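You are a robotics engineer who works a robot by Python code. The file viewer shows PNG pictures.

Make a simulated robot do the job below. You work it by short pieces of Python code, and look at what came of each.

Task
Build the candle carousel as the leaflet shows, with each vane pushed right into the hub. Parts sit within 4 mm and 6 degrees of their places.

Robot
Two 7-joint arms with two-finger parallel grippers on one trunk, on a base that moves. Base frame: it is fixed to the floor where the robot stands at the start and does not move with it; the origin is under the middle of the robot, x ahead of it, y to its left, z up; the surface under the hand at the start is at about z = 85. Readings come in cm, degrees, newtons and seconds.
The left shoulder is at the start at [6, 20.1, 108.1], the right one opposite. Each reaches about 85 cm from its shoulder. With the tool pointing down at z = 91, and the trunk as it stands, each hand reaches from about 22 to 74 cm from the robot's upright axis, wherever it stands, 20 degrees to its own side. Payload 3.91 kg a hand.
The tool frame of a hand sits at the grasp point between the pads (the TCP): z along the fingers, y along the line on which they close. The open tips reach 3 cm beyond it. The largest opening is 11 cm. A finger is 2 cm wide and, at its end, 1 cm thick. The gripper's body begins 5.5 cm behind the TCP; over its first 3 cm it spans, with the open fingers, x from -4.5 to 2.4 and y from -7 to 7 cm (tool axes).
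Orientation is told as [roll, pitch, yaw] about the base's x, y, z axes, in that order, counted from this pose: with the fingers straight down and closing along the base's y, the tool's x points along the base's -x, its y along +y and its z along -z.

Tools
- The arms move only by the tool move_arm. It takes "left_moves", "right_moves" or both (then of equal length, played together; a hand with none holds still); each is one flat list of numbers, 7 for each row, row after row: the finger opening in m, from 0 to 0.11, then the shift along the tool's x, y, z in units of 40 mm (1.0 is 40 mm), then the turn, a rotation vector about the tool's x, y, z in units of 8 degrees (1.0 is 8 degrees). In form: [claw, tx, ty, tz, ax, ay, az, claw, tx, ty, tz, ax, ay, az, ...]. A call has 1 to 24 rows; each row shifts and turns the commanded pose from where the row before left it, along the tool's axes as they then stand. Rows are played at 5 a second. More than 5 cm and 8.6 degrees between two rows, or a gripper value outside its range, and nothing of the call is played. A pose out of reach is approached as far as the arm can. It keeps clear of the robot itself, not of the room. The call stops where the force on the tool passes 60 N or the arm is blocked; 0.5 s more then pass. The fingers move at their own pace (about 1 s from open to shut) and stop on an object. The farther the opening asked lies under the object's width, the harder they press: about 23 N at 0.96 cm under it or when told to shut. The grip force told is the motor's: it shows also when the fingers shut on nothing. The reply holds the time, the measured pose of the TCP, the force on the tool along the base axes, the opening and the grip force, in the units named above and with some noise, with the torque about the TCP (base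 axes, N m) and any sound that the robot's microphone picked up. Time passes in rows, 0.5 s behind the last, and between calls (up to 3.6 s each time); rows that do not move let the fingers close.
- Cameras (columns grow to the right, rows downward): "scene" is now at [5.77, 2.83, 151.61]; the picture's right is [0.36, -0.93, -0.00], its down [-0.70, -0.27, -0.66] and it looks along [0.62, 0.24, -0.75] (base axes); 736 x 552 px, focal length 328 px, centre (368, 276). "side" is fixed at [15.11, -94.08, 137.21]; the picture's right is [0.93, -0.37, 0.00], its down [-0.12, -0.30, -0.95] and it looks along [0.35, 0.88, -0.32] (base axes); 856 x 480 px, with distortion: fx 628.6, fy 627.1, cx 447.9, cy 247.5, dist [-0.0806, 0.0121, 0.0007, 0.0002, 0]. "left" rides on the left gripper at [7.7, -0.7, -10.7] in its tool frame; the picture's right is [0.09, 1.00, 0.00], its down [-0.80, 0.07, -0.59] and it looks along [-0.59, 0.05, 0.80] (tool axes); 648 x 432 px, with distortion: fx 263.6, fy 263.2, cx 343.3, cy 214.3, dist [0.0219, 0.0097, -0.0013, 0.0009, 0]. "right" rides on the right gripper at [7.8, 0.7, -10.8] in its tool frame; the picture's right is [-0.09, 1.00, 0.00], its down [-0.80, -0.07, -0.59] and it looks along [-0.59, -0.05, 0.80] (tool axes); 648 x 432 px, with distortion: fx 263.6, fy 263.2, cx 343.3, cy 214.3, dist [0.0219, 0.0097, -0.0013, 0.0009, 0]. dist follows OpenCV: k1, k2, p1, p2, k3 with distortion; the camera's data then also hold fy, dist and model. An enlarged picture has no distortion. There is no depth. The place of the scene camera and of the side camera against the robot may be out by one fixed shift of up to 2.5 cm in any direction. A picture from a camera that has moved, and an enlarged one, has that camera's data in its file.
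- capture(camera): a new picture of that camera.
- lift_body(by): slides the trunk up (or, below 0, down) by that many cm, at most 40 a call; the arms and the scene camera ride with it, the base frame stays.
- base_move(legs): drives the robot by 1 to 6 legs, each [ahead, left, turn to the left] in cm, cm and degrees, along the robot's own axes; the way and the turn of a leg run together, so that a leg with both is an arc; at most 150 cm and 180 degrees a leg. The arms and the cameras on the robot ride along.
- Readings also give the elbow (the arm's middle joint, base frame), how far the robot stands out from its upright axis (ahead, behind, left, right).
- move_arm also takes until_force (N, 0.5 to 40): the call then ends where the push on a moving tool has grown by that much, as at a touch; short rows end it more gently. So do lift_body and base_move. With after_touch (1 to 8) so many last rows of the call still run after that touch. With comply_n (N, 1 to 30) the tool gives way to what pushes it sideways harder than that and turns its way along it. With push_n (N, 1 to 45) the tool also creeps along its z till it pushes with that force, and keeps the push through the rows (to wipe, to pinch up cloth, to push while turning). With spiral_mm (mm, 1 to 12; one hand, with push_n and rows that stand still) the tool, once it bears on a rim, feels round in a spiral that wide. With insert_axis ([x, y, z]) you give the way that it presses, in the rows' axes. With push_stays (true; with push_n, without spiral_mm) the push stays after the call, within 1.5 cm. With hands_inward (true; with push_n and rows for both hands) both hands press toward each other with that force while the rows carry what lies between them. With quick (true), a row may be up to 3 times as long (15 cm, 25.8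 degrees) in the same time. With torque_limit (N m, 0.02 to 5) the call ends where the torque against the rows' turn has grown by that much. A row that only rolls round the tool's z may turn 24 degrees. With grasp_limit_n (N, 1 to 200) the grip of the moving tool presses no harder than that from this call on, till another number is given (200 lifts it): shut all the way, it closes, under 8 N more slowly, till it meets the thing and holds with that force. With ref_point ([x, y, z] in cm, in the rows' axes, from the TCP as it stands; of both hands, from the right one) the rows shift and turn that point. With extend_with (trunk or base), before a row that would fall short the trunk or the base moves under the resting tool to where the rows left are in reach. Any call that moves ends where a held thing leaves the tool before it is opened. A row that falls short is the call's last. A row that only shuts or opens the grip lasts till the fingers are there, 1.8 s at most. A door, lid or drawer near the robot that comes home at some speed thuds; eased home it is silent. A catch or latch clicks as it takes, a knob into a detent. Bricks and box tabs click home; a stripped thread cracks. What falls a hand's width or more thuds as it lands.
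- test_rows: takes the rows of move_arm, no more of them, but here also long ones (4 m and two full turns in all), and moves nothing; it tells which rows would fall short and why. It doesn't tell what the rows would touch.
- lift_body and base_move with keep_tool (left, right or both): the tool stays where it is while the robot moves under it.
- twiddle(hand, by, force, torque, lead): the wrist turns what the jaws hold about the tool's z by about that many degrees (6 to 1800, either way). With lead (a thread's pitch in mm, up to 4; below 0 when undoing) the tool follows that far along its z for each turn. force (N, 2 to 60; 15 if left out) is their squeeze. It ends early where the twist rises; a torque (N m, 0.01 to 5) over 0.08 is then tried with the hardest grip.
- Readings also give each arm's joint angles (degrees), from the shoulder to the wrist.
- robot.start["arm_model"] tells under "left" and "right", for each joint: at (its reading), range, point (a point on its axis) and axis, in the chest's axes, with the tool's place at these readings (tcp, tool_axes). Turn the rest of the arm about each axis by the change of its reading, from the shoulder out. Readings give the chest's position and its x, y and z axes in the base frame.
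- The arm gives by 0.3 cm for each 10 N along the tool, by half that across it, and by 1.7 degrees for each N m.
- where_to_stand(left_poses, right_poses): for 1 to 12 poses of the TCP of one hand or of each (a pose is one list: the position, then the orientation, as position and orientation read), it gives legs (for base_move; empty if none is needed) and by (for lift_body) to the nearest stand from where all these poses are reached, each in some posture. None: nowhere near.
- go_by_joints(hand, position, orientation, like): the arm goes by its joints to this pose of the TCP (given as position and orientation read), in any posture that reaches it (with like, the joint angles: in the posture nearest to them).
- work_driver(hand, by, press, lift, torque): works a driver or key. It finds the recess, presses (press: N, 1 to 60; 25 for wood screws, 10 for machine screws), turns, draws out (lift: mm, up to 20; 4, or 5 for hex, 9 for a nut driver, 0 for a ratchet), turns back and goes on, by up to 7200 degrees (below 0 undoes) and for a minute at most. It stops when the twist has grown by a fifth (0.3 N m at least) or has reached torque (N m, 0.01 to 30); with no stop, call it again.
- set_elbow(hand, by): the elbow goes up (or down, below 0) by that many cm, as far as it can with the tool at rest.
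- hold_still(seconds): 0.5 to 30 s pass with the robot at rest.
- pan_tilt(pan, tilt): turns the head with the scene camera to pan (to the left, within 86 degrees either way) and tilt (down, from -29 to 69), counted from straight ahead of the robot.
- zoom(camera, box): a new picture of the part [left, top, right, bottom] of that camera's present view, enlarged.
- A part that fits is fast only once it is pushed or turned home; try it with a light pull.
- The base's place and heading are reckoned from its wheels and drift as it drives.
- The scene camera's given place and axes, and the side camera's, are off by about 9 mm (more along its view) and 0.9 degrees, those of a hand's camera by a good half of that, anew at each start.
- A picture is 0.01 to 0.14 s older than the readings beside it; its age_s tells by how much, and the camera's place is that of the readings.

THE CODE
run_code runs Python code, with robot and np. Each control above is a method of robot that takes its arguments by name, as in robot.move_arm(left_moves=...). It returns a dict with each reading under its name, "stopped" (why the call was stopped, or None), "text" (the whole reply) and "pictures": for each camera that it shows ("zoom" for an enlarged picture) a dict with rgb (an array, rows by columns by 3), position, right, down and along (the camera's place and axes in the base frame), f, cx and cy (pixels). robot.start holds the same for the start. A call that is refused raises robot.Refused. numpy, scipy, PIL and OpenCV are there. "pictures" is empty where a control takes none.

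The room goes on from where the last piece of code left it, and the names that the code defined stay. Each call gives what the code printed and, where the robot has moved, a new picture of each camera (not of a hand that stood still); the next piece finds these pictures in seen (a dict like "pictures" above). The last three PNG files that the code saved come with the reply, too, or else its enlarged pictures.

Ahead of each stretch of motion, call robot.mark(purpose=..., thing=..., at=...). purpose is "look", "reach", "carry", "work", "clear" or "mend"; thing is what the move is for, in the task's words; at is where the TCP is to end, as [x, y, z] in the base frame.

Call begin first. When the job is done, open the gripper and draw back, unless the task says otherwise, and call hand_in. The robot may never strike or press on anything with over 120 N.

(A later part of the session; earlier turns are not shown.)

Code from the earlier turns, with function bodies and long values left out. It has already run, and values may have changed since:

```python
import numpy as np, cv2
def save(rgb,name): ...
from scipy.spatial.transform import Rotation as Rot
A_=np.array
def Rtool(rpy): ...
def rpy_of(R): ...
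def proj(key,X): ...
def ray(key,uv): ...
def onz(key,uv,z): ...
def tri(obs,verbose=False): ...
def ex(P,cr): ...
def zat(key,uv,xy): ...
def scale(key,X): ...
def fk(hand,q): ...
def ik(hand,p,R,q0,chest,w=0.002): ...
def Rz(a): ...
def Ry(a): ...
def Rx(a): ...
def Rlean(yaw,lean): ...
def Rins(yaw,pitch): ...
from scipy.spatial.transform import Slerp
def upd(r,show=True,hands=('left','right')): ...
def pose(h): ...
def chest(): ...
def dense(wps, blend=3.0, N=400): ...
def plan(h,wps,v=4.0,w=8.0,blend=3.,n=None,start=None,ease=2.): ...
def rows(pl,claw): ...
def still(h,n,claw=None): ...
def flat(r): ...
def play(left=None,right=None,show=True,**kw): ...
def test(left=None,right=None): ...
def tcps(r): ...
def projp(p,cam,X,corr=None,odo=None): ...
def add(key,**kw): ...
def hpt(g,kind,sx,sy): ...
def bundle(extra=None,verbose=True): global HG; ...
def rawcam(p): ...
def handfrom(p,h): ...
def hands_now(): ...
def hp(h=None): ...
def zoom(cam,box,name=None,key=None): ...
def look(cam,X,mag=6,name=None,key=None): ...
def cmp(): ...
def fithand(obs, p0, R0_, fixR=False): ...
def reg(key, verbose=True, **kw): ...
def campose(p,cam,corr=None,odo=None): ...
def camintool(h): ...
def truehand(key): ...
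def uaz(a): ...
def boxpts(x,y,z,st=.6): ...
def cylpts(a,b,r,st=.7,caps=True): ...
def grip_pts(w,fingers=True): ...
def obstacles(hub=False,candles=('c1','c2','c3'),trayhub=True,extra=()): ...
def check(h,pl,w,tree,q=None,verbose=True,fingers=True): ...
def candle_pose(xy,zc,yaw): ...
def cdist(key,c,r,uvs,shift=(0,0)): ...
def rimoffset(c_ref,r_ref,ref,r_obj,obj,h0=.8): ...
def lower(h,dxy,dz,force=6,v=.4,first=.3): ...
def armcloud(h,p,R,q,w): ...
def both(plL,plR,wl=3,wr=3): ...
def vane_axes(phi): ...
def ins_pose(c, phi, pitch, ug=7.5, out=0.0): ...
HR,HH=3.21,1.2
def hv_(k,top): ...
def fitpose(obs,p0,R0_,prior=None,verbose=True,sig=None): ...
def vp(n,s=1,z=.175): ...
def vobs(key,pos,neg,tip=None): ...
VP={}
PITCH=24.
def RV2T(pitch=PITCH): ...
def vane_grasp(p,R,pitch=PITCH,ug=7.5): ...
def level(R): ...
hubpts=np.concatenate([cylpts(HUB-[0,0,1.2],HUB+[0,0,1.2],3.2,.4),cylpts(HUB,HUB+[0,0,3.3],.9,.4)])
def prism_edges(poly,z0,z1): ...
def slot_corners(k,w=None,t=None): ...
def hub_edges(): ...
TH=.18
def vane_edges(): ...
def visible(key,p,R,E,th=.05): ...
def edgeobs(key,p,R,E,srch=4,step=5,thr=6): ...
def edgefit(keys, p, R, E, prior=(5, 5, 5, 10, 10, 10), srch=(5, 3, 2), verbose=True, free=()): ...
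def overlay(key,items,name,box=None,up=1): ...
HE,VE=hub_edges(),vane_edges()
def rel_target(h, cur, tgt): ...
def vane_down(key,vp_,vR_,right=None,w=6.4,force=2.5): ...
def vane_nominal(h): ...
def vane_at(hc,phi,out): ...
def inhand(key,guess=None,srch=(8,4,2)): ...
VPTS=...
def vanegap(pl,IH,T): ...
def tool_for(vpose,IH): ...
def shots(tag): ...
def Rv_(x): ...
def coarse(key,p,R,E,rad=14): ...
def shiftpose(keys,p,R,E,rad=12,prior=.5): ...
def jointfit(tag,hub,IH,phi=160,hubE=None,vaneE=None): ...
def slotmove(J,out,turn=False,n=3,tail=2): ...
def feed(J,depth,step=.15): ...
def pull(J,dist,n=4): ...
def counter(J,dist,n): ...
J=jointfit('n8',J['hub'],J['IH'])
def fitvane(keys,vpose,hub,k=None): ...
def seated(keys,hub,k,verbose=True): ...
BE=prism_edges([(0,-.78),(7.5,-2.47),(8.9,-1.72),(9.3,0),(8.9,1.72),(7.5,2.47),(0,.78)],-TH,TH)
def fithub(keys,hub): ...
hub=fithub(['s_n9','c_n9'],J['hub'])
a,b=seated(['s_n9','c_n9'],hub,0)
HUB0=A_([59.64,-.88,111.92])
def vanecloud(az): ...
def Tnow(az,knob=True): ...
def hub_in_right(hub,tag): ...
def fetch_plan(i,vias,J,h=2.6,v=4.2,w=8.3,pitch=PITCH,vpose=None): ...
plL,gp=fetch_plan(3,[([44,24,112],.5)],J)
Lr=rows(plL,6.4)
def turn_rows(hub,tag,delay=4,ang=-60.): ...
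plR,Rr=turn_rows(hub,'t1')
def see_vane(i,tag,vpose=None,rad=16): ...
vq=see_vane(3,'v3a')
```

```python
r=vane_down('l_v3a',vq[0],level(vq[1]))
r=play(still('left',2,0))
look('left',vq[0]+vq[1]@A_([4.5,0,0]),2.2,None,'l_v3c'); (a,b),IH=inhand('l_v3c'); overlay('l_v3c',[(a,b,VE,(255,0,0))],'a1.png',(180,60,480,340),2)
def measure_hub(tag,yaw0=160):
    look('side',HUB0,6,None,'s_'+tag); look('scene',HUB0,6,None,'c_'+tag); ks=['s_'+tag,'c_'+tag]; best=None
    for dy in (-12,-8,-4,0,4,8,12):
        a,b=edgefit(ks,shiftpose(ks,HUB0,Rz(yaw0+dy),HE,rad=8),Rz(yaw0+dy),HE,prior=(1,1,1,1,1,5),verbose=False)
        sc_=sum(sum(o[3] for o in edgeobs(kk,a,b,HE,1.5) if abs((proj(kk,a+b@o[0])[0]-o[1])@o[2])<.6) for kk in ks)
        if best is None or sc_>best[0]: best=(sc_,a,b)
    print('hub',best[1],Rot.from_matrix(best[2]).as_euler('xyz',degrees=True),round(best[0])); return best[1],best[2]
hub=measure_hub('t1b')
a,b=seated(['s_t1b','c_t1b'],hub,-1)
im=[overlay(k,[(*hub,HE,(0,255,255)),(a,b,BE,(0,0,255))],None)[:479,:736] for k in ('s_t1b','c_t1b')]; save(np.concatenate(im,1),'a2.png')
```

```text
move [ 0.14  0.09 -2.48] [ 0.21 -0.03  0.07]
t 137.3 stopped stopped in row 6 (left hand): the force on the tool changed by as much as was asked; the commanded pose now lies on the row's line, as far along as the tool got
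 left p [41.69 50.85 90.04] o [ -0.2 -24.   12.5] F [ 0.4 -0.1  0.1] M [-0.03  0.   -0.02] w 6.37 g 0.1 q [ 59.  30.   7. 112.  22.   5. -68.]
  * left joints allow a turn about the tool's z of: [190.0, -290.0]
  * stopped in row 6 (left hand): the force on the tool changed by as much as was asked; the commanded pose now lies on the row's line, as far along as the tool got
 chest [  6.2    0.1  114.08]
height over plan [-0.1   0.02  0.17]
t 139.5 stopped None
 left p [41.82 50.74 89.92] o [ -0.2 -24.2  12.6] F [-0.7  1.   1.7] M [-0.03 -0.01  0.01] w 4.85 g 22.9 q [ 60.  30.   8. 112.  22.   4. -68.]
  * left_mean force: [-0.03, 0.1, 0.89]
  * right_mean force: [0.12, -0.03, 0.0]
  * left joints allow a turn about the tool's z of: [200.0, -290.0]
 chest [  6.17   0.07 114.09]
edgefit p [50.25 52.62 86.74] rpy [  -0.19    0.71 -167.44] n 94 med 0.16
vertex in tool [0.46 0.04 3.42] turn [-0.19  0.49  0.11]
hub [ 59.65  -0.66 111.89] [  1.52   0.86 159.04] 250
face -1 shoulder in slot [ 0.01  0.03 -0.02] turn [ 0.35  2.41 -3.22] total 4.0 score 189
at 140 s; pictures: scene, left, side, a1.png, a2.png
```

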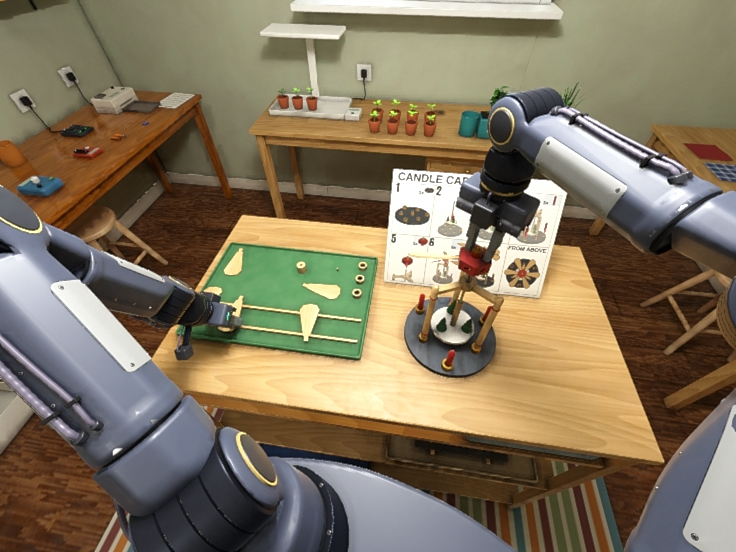

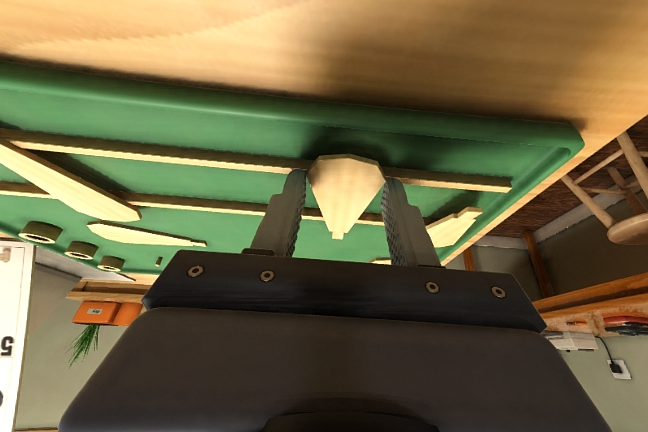

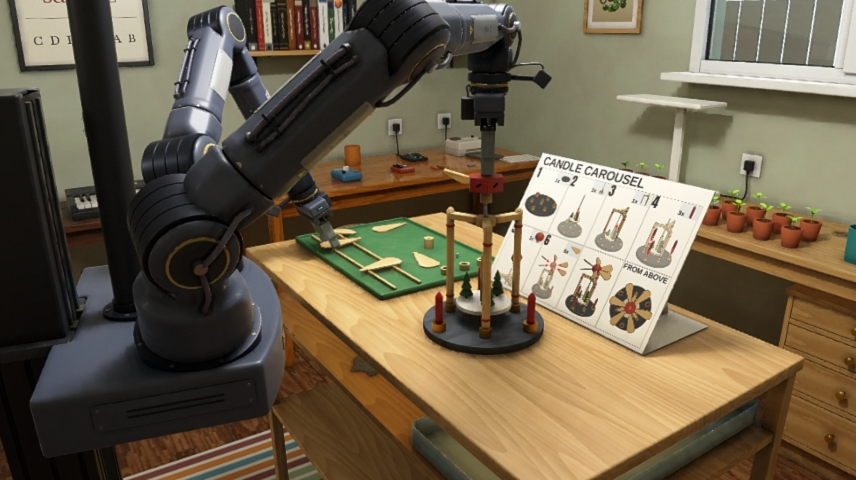

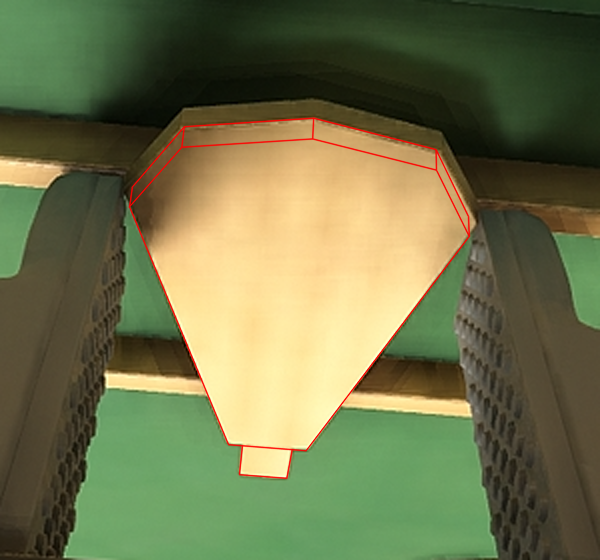

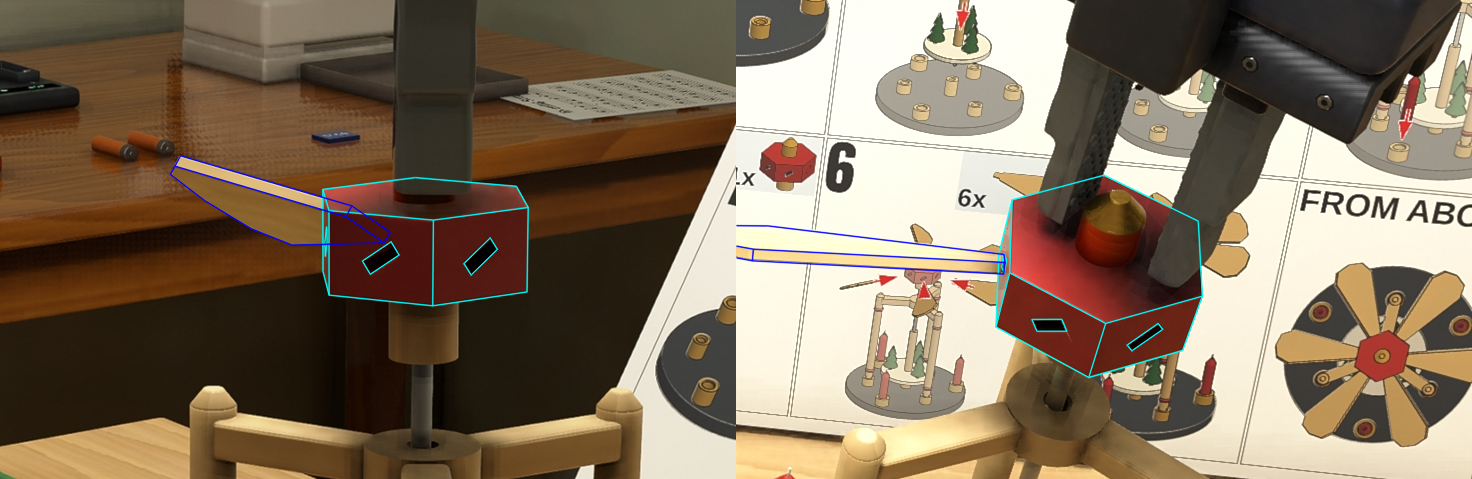

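```python
def escore(key,a,b,E,tol=.6): return sum(o[3] for o in edgeobs(key,a,b,E,1.5) if abs((proj(key,a+b@o[0])[0]-o[1])@o[2])<tol)
def inhand(key,guess=None,srch=(3,2,2),wide=True):
    h=truehand(key); a0,b0=vane_nominal(h) if guess is None else (h[0]+h[1]@guess[0],h[1]@guess[1]); best=None
    for du in (0,.15,-.15,.3):
        for dp in (0,1.5,-1.5,3,-3):
            b=b0@Rv_([0,dp,0]); a=a0+b0@A_([7.5+du,0,0])-b@A_([7.5,0,0])
            a,b=edgefit([key],a,b,VE,srch=srch,prior=[.3,.3,.3,3,3,3],verbose=False); sc=escore(key,a,b,VE)
            if best is None or sc>best[0]: best=(sc,a,b)
    sc,a,b=best; pt,Rt=h
    print('vertex in tool',Rt.T@(a+b@A_([7.5,0,0])-pt),'turn',np.degrees(Rot.from_matrix((Rt@RV2T().T).T@b).as_rotvec()),'score',round(sc))
    return (a,b),(Rt.T@(a-pt),Rt.T@b)
(a,b),IH=inhand('l_v3c'); overlay('l_v3c',[(a,b,VE,(255,0,0))],'a1.png',(180,60,480,340),2.5)
look('side',vq[0]+vq[1]@A_([6,0,0.5]),10,'a2.png','s_v3c');
```

```text
vertex in tool [0.91 0.02 3.02] turn [-0.35  1.07  0.11] score 117
at 140 s; pictures: a1.png, a2.png
```

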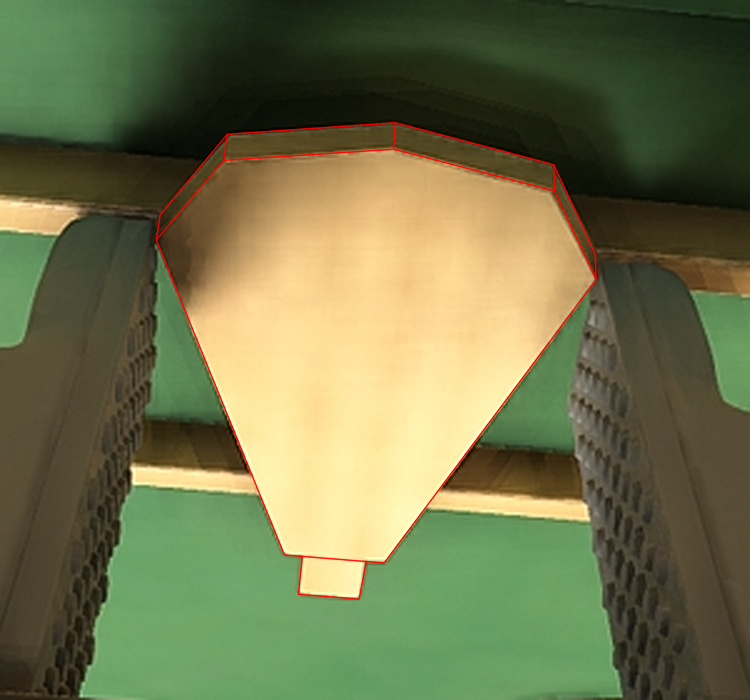

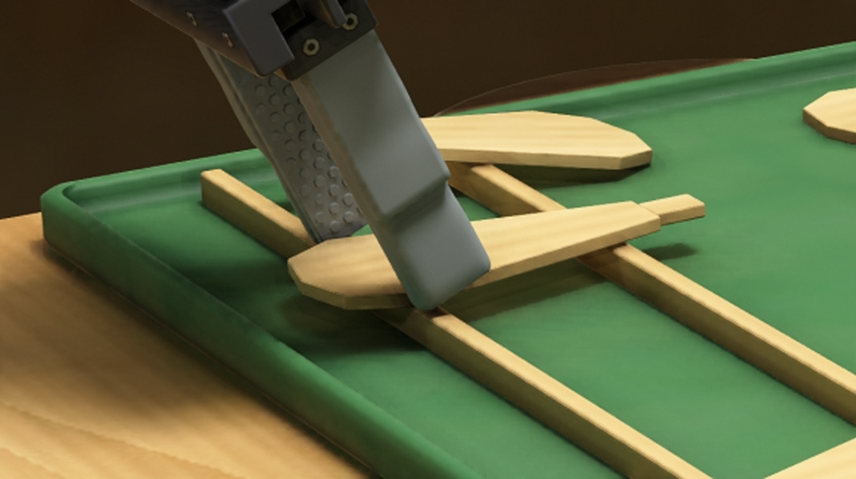

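```python
p,R=pose('left'); PHI=159.
robot.mark(purpose="carry",thing="second vane",at=list(tool_for(vane_at(HUB0,PHI,0),IH)[0]))
r=play(rows(plan('left',[(p+[0,0,3.0],R)],v=1.5),0))
look('left',vq[0]+vq[1]@A_([4.5,0,3]),2.2,None,'l_v3d'); look('side',vq[0]+vq[1]@A_([5,0,2.5]),10,'a2.png','s_v3d')
(a,b),IH=inhand('l_v3d',IH); overlay('l_v3d',[(a,b,VE,(255,0,0))],'a1.png',(180,60,480,340),2.5);
```

```text
t 141.7 stopped None
 left p [41.71 50.77 92.72] o [ -0.2 -24.2  12.5] F [0.1 0.9 1. ] M [ 0.    0.   -0.01] w 4.90 g 22.6 q [ 55.  25.   3. 113.  22.   9. -65.]
  * left joints allow a turn about the tool's z of: [190.0, -280.0]
 chest [  6.17   0.07 114.09]
vertex in tool [0.92 0.01 3.  ] turn [-0.02  0.98  0.21] score 103
at 142 s; pictures: scene, left, side, a2.png, a1.png
```

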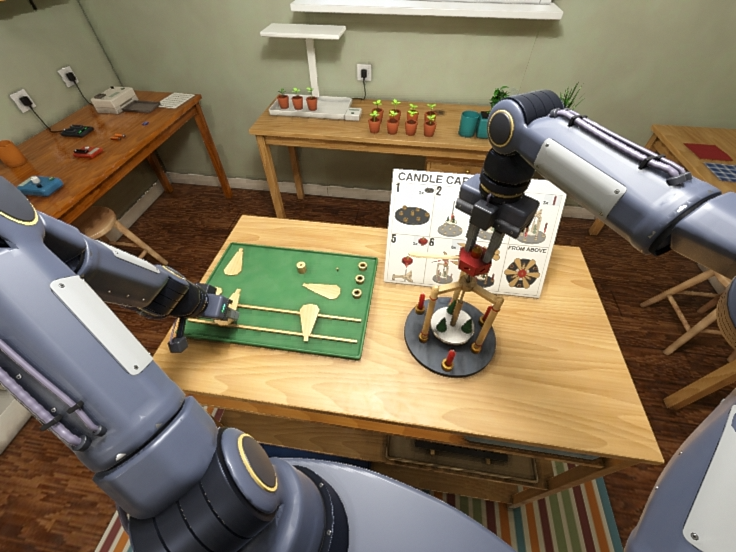

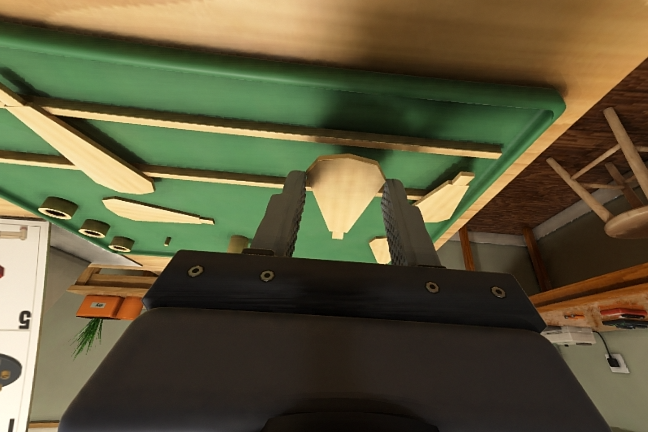

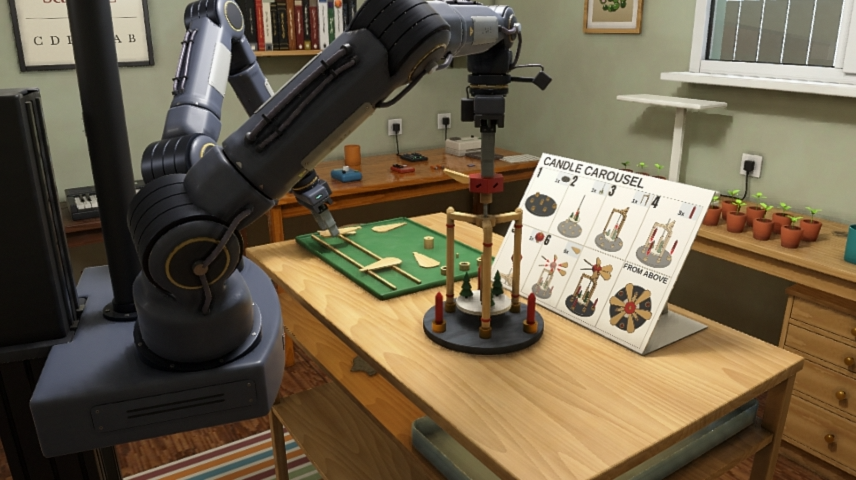

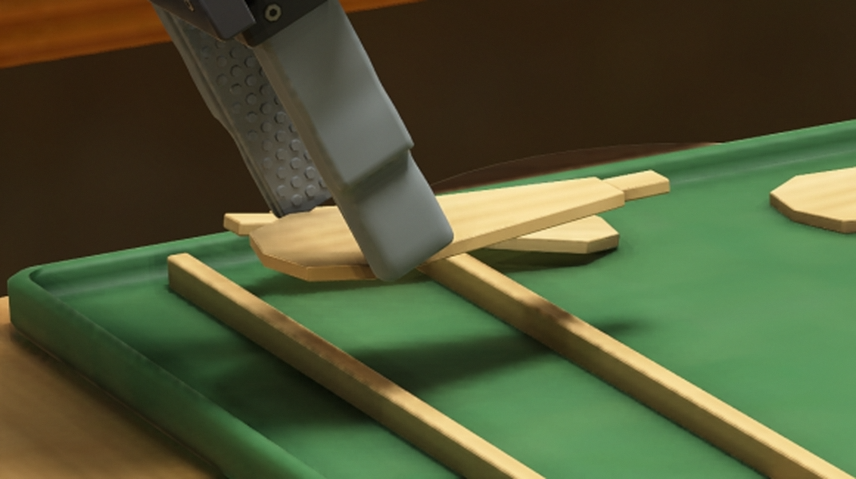

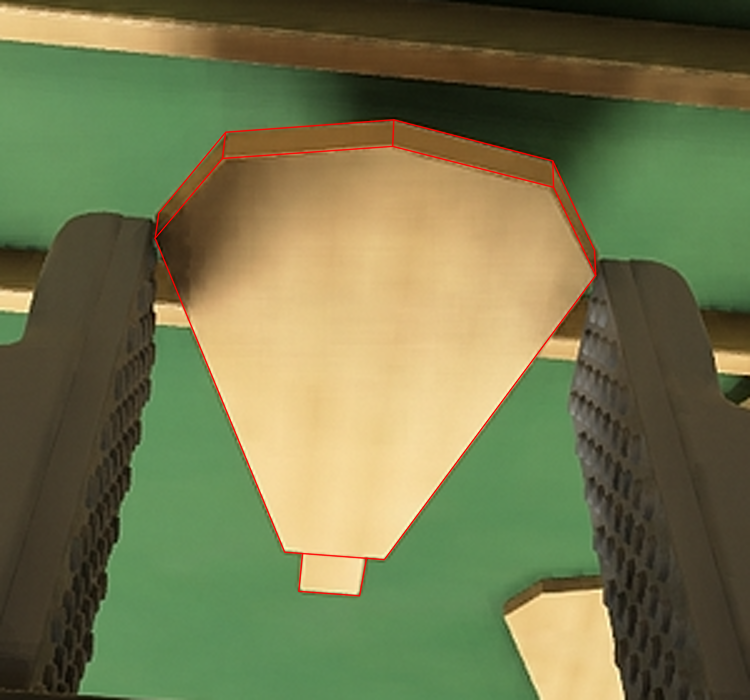

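```python
BIAS=A_([0.,0.,.15])
def carry_plan(IH,phi,vias,out=2.1,v=3.8,w=7.5):
    p,R=pose('left'); ip,iR=tool_for(vane_at(HUB0+BIAS,phi,out),IH)
    wps=[(A_(a,float),b if np.ndim(b) else Slerp([0,1],Rot.from_matrix([R,iR]))(b).as_matrix()) for a,b in vias]+[(ip+4*uaz(phi)+[0,1,0],iR),(ip,iR)]
    return plan('left',wps,v=v,w=w,blend=2.5)
def arrive(pl,tag,hub,IH,phi):
    Lr=rows(pl,0)+still('left',2,0)
    kn=hub_in_right(hub,tag); print('knob in right tool',kn)
    Rr=still('right',len(Lr)-5,2.8)+[[.028,0,float(np.clip(kn[1],-.2,.2))/4*.5,0,0,0,0]]+still('right',4,0)
    r=play(Lr,Rr); shots(tag); return jointfit(tag,(HUB0,Rz(phi)),IH,phi)
pl=carry_plan(IH,PHI,[([42,46,101],.1),([42,22,112],.7)])
T=Tnow([100]); check('left',pl,4.9,T); vanegap(pl,IH,T); both(pl,[pose('right')],4.9,3); test(rows(pl,0))
```

```text
left hand gap [36.8 36.3 35.  33.1 30.5 27.7 25.  22.6 20.6 18.9 16.7 14.6 12.8 11.5 10.1  8.2  6.   5.3] arm gap 20.5 low 89.6 ik 0.02 q [  7.  14.  25. 113.  15.  40. -10.]
vane gap [38.3 37.9 36.9 35.8 34.1 31.8 29.1 25.1 21.2 17.4 13.6  9.9  6.8  4.9  4.6  3.8  1.2  0.3]
arms gap [28.9 28.9 28.6 28.3 28.1 28.  27.8 27.3 24.6 22.1 19.9 17.9 16.  14.2 12.3  9.9  7.3  6.4]
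17 rows; every row is in reach
at 142 s; pictures: scene, side
```

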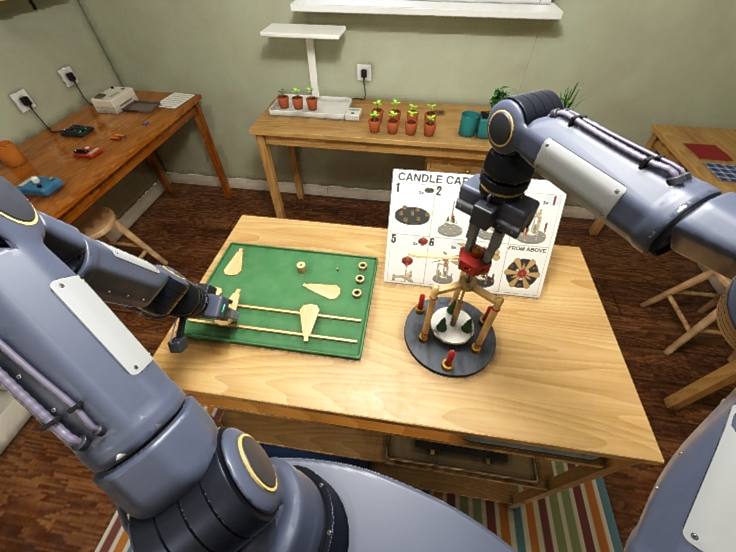

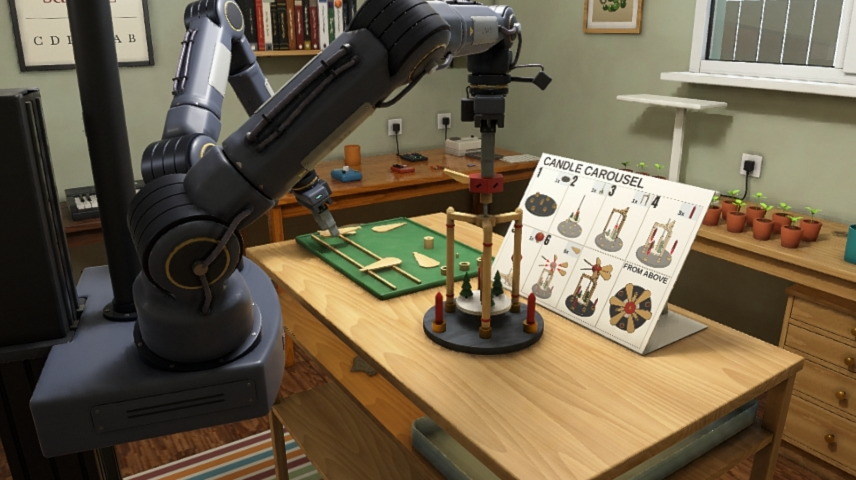

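```python
J=arrive(pl,'m1',hub,IH,PHI)
```

```text
knob in right tool [-0.15 -0.24  2.63]
t 146.2 stopped None
 left p [ 48.5    5.37 114.55] o [-37.4 -18.8  -7.6] F [-0.3  0.3  0.1] M [ 0.   -0.02 -0.01] w 4.90 g 22.7 q [  3.  15.  18. 112.  19.  40. -15.]
 right p [ 59.88  -0.77 116.53] o [  0.2   0.1 156.1] F [-0.2 -0.2  1.5] M [ 0.01 -0.02 -0.01] w 1.67 g 23.0 q [ -11.   51.   38.   60.  -44.   92. -111.]
  * left_mean force: [0.05, 0.15, -0.12]
  * right_mean force: [-0.19, 0.39, 1.62]
  * left joints allow a turn about the tool's z of: [230.0, -200.0]
  * right joints allow a turn about the tool's z of: [320.0, -70.0]
 chest [  6.06  -0.11 114.14]
vertex in tool [0.9  0.   3.02] turn [-0.17  1.06  0.3 ] score 89
hub [ 59.48  -1.05 111.94] [  0.87   1.06 158.94] med 0.21
tab in slot (out,across,normal) [0.55 0.1  0.03] turn about these [-0.87 -1.39  0.55]
at 146 s; pictures: scene, right, left, side, a1.png
```

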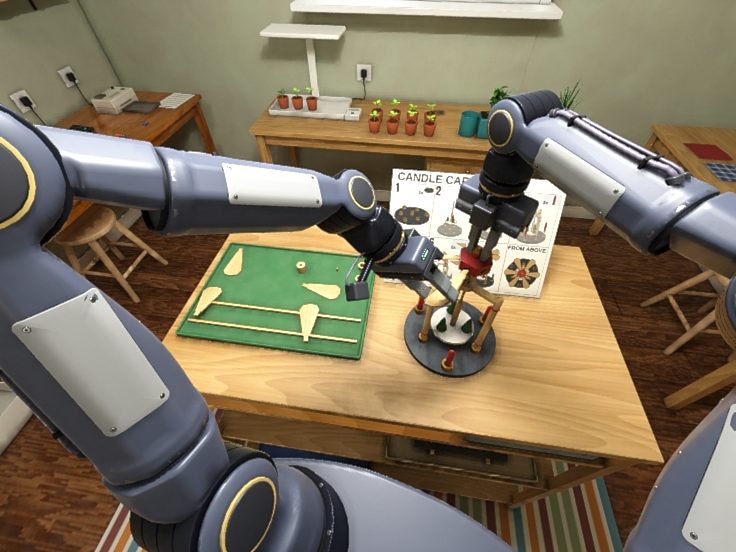

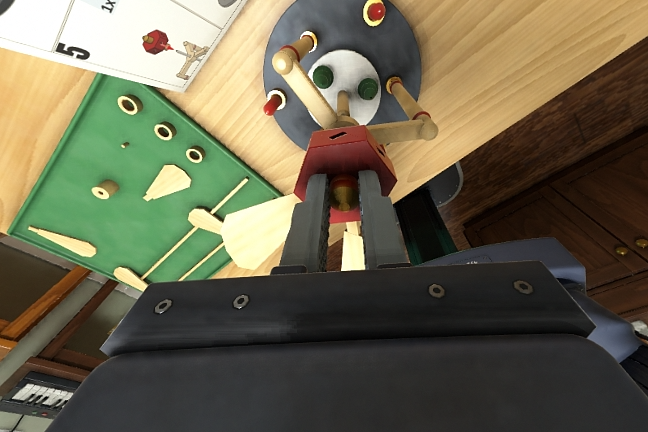

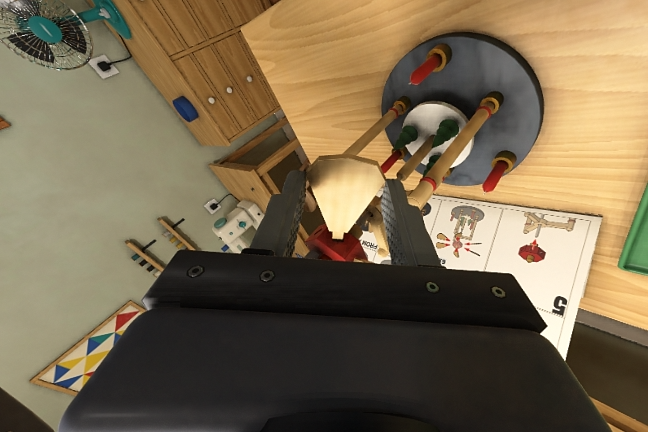

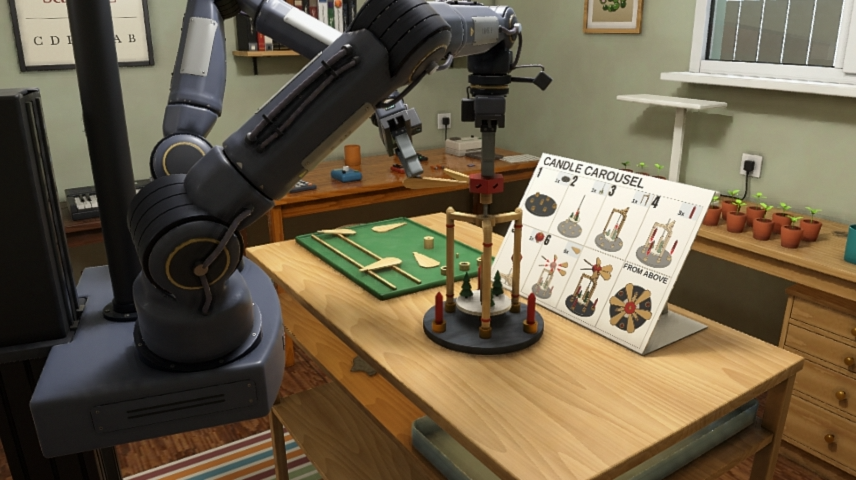

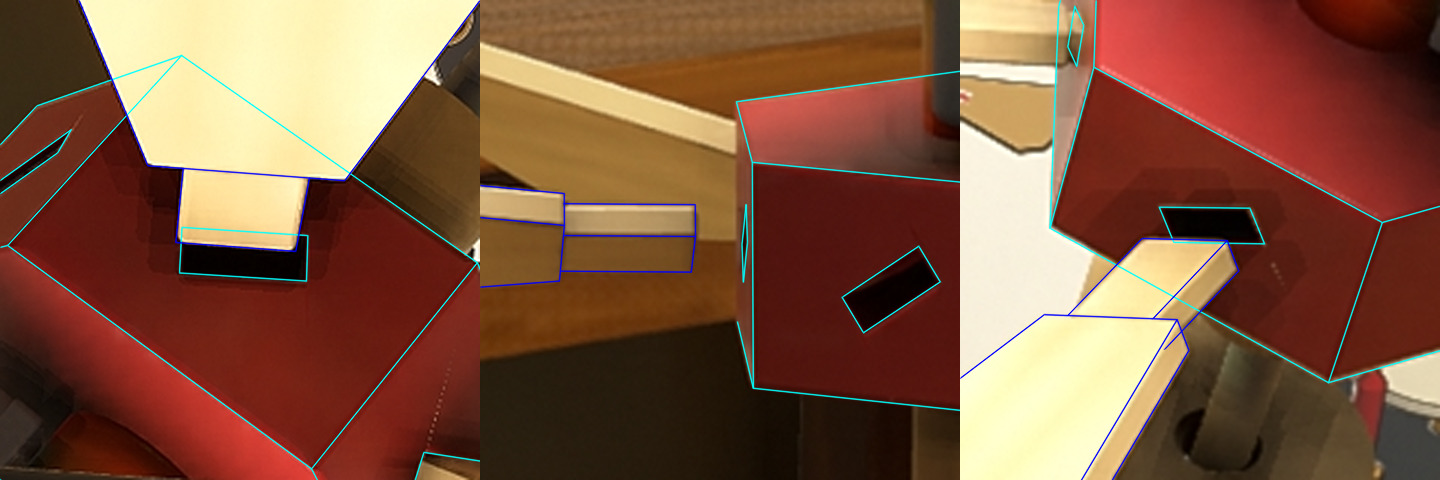

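```python
robot.mark(purpose="work",thing="second vane",at=list(pose('left')[0]-1.95*uaz(PHI)))
r=play(slotmove(J,.2,turn=True,n=2)); shots('m2'); J=jointfit('m2',J['hub'],J['IH'],PHI)
```

```text
t 147.4 stopped None
 left p [ 48.83   5.32 114.35] o [-38.6 -19.8  -6.6] F [0.2 0.2 0.1] M [-0.02 -0.01  0.  ] w 4.90 g 22.7 q [  4.  15.  18. 112.  21.  39. -18.]
  * left_mean force: [0.03, 0.37, -0.12]
  * right_mean force: [0.2, 0.45, 1.81]
  * left joints allow a turn about the tool's z of: [230.0, -200.0]
 chest [  6.06  -0.11 114.14]
vertex in tool [0.92 0.   2.97] turn [-0.32  0.83  0.3 ] score 85
hub [ 59.47  -1.09 111.95] [  0.87   1.02 158.97] med 0.24
tab in slot (out,across,normal) [0.19 0.04 0.06] turn about these [ 0.05 -0.08  0.05]
at 147 s; pictures: scene, side, a1.png
```

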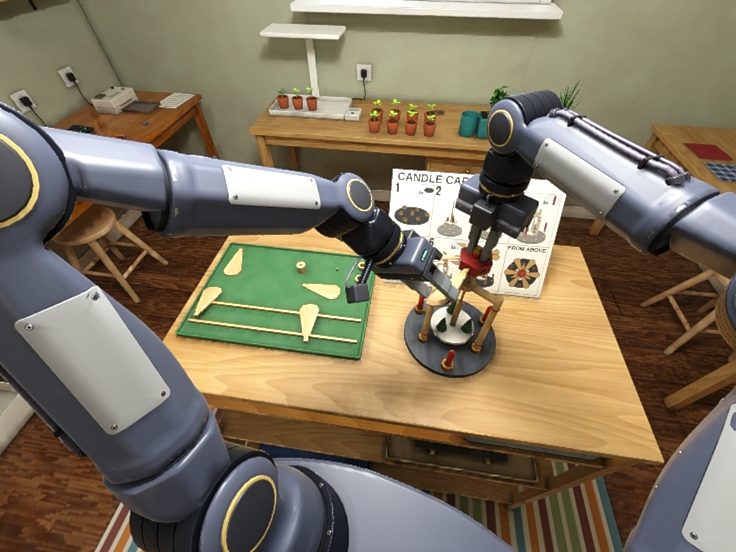

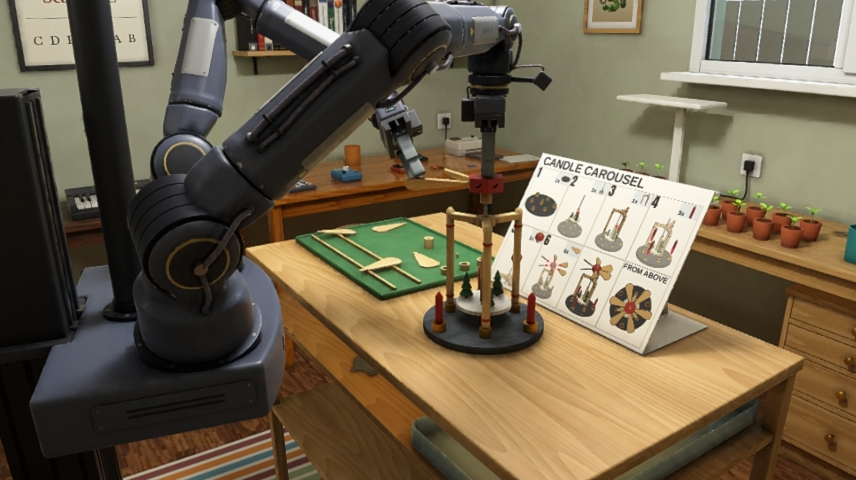

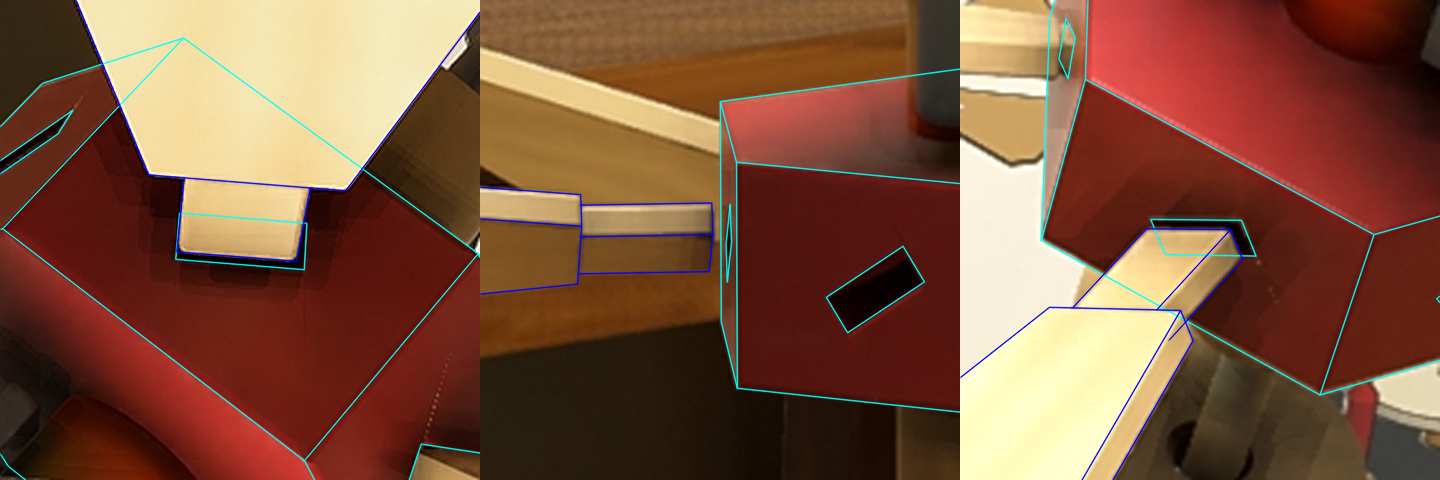

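```python
r=play(slotmove(J,.15,n=1,tail=1)+feed(J,.45,.15)+feed(J,1.35,.2)+still('left',1,0),until_force=3.2)
shots('m3'); J=jointfit('m3',J['hub'],J['IH'],PHI)
```

```text
t 150.6 stopped stopped in row 13 (left hand): the force on the tool changed by as much as was asked; the commanded pose now lies on the row's line, as far along as the tool got
 left p [ 50.45   4.79 114.28] o [-38.5 -19.7  -7. ] F [-1.   0.4  0.4] M [0.03 0.03 0.  ] w 4.90 g 23.2 q [  3.  18.  18. 109.  20.  39. -17.]
  * left joints allow a turn about the tool's z of: [220.0, -210.0]
  * stopped in row 13 (left hand): the force on the tool changed by as much as was asked; the commanded pose now lies on the row's line, as far along as the tool got
 chest [  6.07  -0.11 114.14]
vertex in tool [0.92 0.   2.99] turn [-0.46  1.76  0.37] score 92
hub [ 59.57  -1.07 111.94] [  0.87   1.02 159.07] med 0.21
tab in slot (out,across,normal) [-1.38 -0.03  0.03] turn about these [ 0.14  0.38 -0.07]
at 151 s; pictures: scene, left, side, a1.png
```

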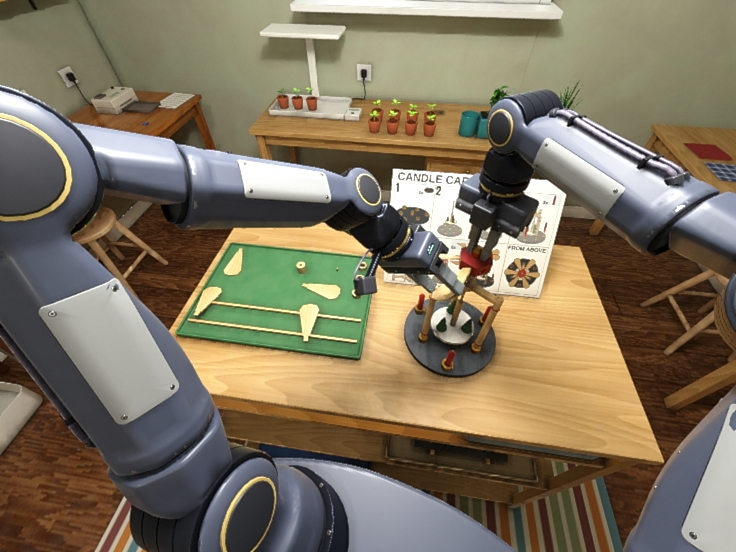

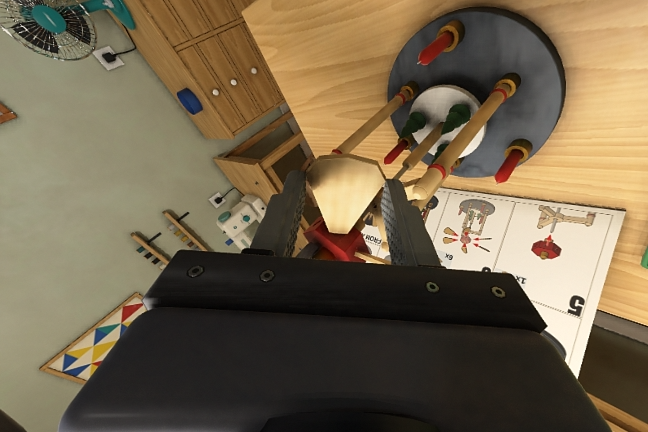

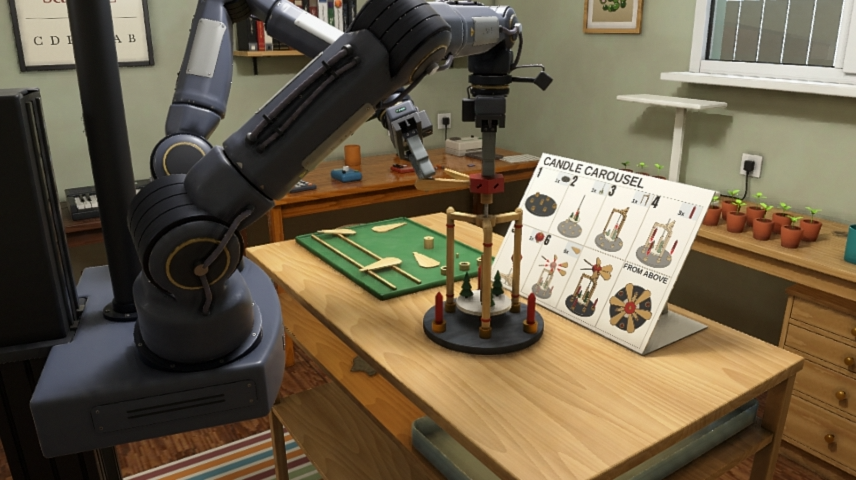

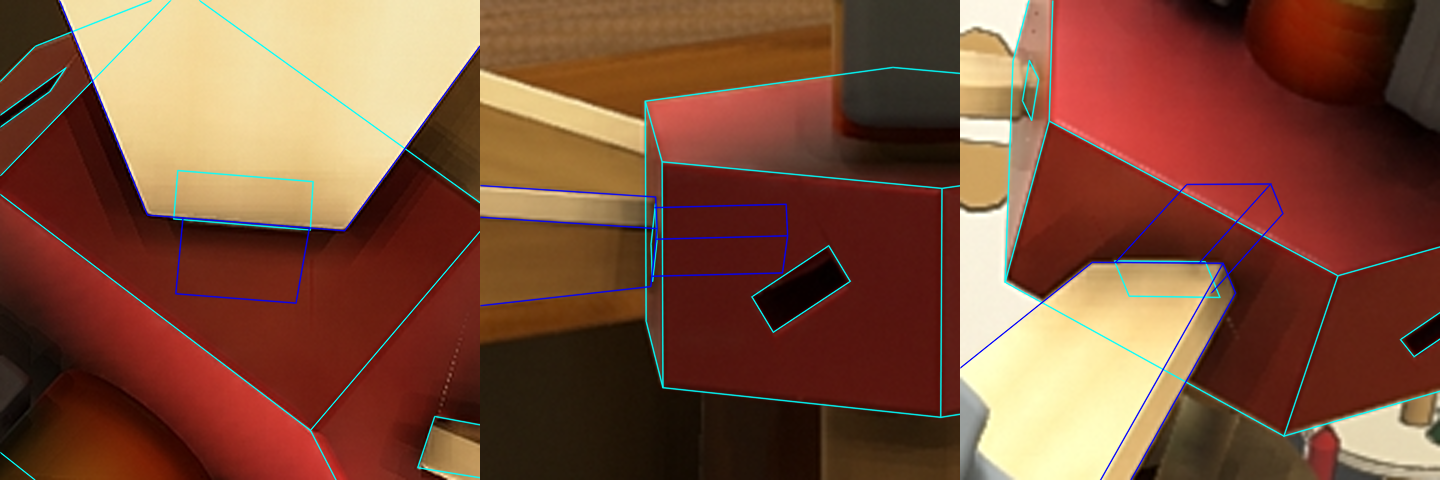

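```python
assert J['e'][0]<-1.35
robot.mark(purpose="clear",thing="second vane",at=list(pose('left')[0]+4*J['S'][:,2]))
r=play(still('left',1,6.4)); shots('m4'); hub=fithub(['s_m4','c_m4'],J['hub']); seated(['s_m4','c_m4'],hub,0)
VP[2]=(VP[2][0]*[1,1,0]+[0,0,86.86],VP[2][1])
plL,gp=fetch_plan(2,[([46,17,116],Rlean(-45,20)),([50,30,106],Rlean(-115,22))],J,w=8.4); plR,Rr=turn_rows(hub,'t2',delay=5)
check('left',plL,6.4,Tnow([160,130,100,70,40])); both(plL,plR,6.4,2); Lr=rows(plL,6.4); test(Lr,Rr); print(len(Lr),len(Rr))
```

```text
t 151.4 stopped None
 left p [ 50.43   4.8  114.24] o [-38.5 -19.6  -6.9] F [ 0.1 -0.5 -0.2] M [-0.03 -0.01  0.01] w 6.35 g 0.0 q [  3.  18.  18. 109.  20.  39. -17.]
  * left_mean force: [-0.09, -0.14, 0.22]
  * right_mean force: [0.59, -0.01, 1.35]
  * left joints allow a turn about the tool's z of: [220.0, -210.0]
 chest [  6.07  -0.11 114.14]
edgefit p [ 59.63  -0.89 111.9 ] rpy [  0.82   1.06 159.18] n 361 med 0.29
face 0 shoulder in slot [ 0.05  0.   -0.01] turn [ 0.21  1.88 -0.85] total 2.1 score 269
knob in right tool [-0.21  0.03  2.57]
left hand gap [ 0.2  0.2  0.6  2.9  4.5  5.2  6.4  8.   9.5 10.8 11.6 12.5 13.1 13.2 13.5 14.  14.5 14.7 15.1 15.9 16.6 17.3 17.  16.6] arm gap 17.5 low 89.3 ik 0.01 q [  26.   51.   14.   74.  -27.   77. -159.]
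arms gap [ 4.6  5.1  6.8  8.5  9.5 10.7 12.  13.7 15.  16.1 17.1 18.4 19.7 20.9 21.8 22.8 23.8 24.4 25.  25.7 25.8 25.4 25.8 25.9 25.7]
24 rows; every row is in reach
23 24
at 151 s; pictures: scene, left, side, 576_zoom.png, 578_zoom.png, 580_zoom.png
```

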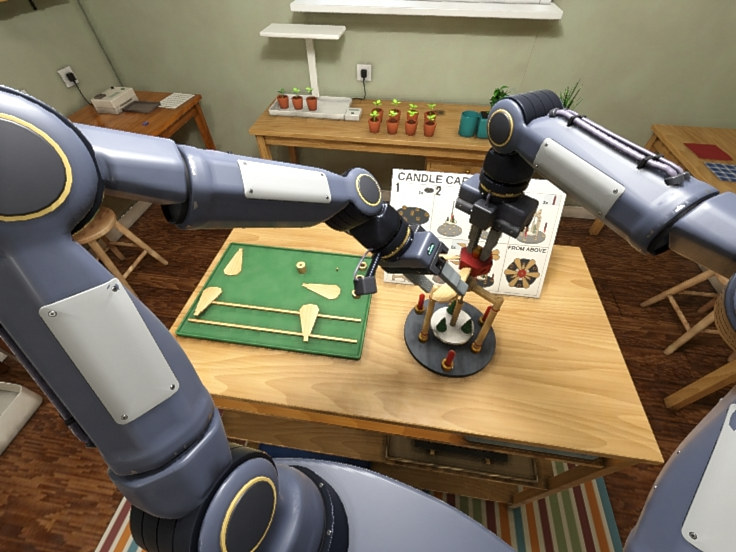

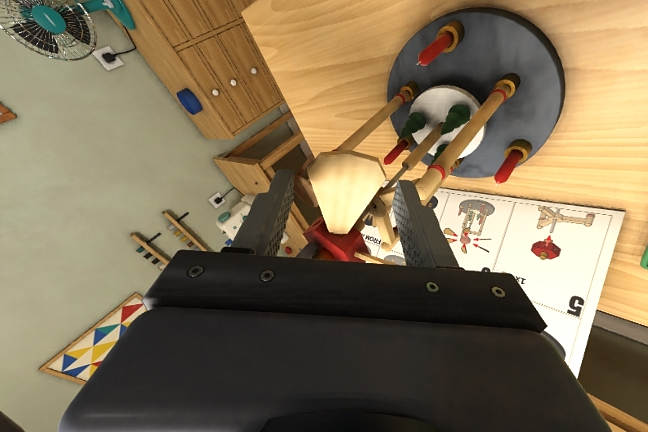

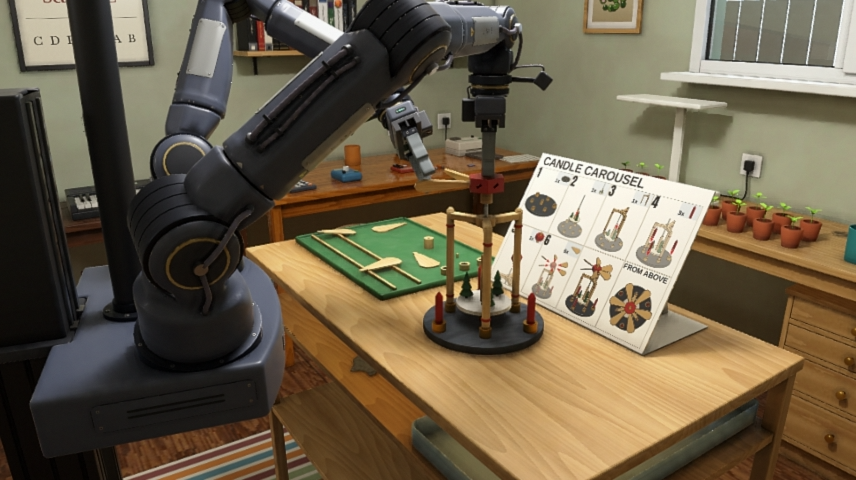

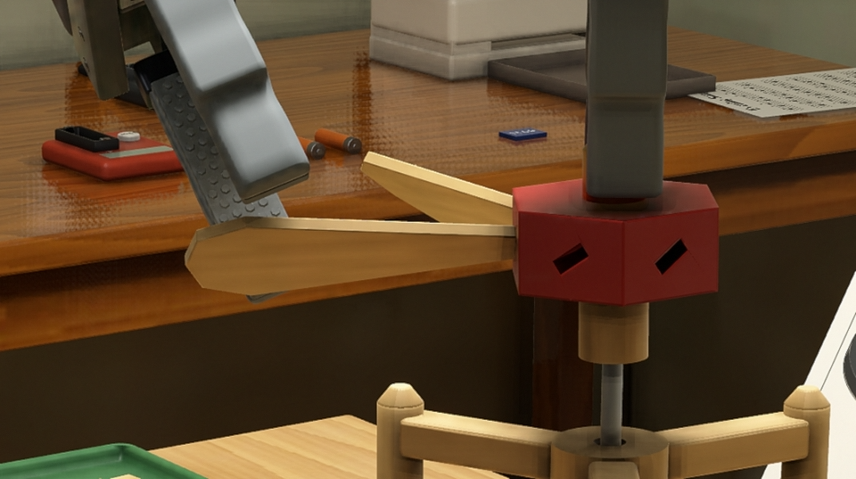

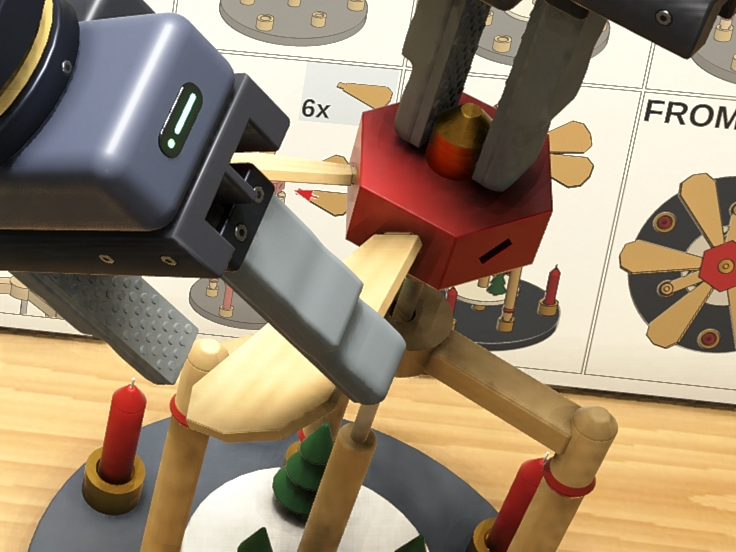

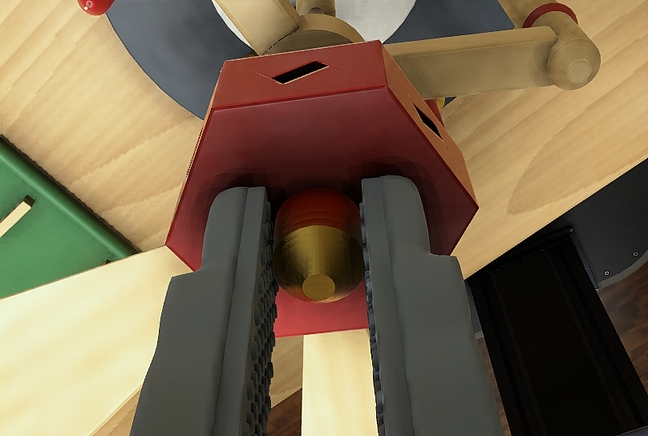

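```python
robot.mark(purpose="reach",thing="third vane, while the hub is turned to the next slot",at=list(gp))
r=play(Lr,Rr); cmp()
vq=see_vane(2,'v2a')
hub=measure_hub('t2b'); vs=[seated(['s_t2b','c_t2b'],hub,k) for k in (-1,)]
im=[overlay(k,[(*hub,HE,(0,255,255))]+[(*v,BE,(0,0,255)) for v in vs],None)[:479,:736] for k in ('s_t2b','c_t2b')]; save(np.concatenate(im,1),'a2.png')
```

```text
t 157.2 stopped None
 left p [54.05 33.96 92.52] o [   0.   -24.  -158.2] F [-0.2  0.4 -0.8] M [ 0.   -0.02  0.02] w 6.35 g 0.0 q [  26.   53.   14.   72.  -27.   77. -160.]
 right p [ 59.65  -0.74 116.4 ] o [ -0.1   0.1 155.9] F [0.6 0.  0.1] M [ 0.02 -0.03 -0.02] w 2.79 g 0.0 q [ -11.   50.   37.   60.  -43.   91. -111.]
  * left joints allow a turn about the tool's z of: [20.0, -360.0]
  * right joints allow a turn about the tool's z of: [320.0, -70.0]
 chest [  6.24   0.02 114.21]
left cam-derived [54.12 33.91 92.39] [   0.19  -23.74 -158.28] minus reading [ 0.07 -0.05 -0.13]
right cam-derived [ 59.74  -0.58 116.47] [ -0.1    0.13 155.98] minus reading [0.09 0.16 0.07]
edgefit p [46.41 31.14 86.82] rpy [-0.18  0.19 21.74] n 147 med 0.14
hub [ 59.72  -0.68 111.89] [  1.71  -0.03 160.28] 268
face -1 shoulder in slot [-0.    0.02 -0.01] turn [ 0.24  2.21 -1.2 ] total 2.5 score 193
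at 157 s; pictures: scene, right, left, side, a1.png, a2.png
```

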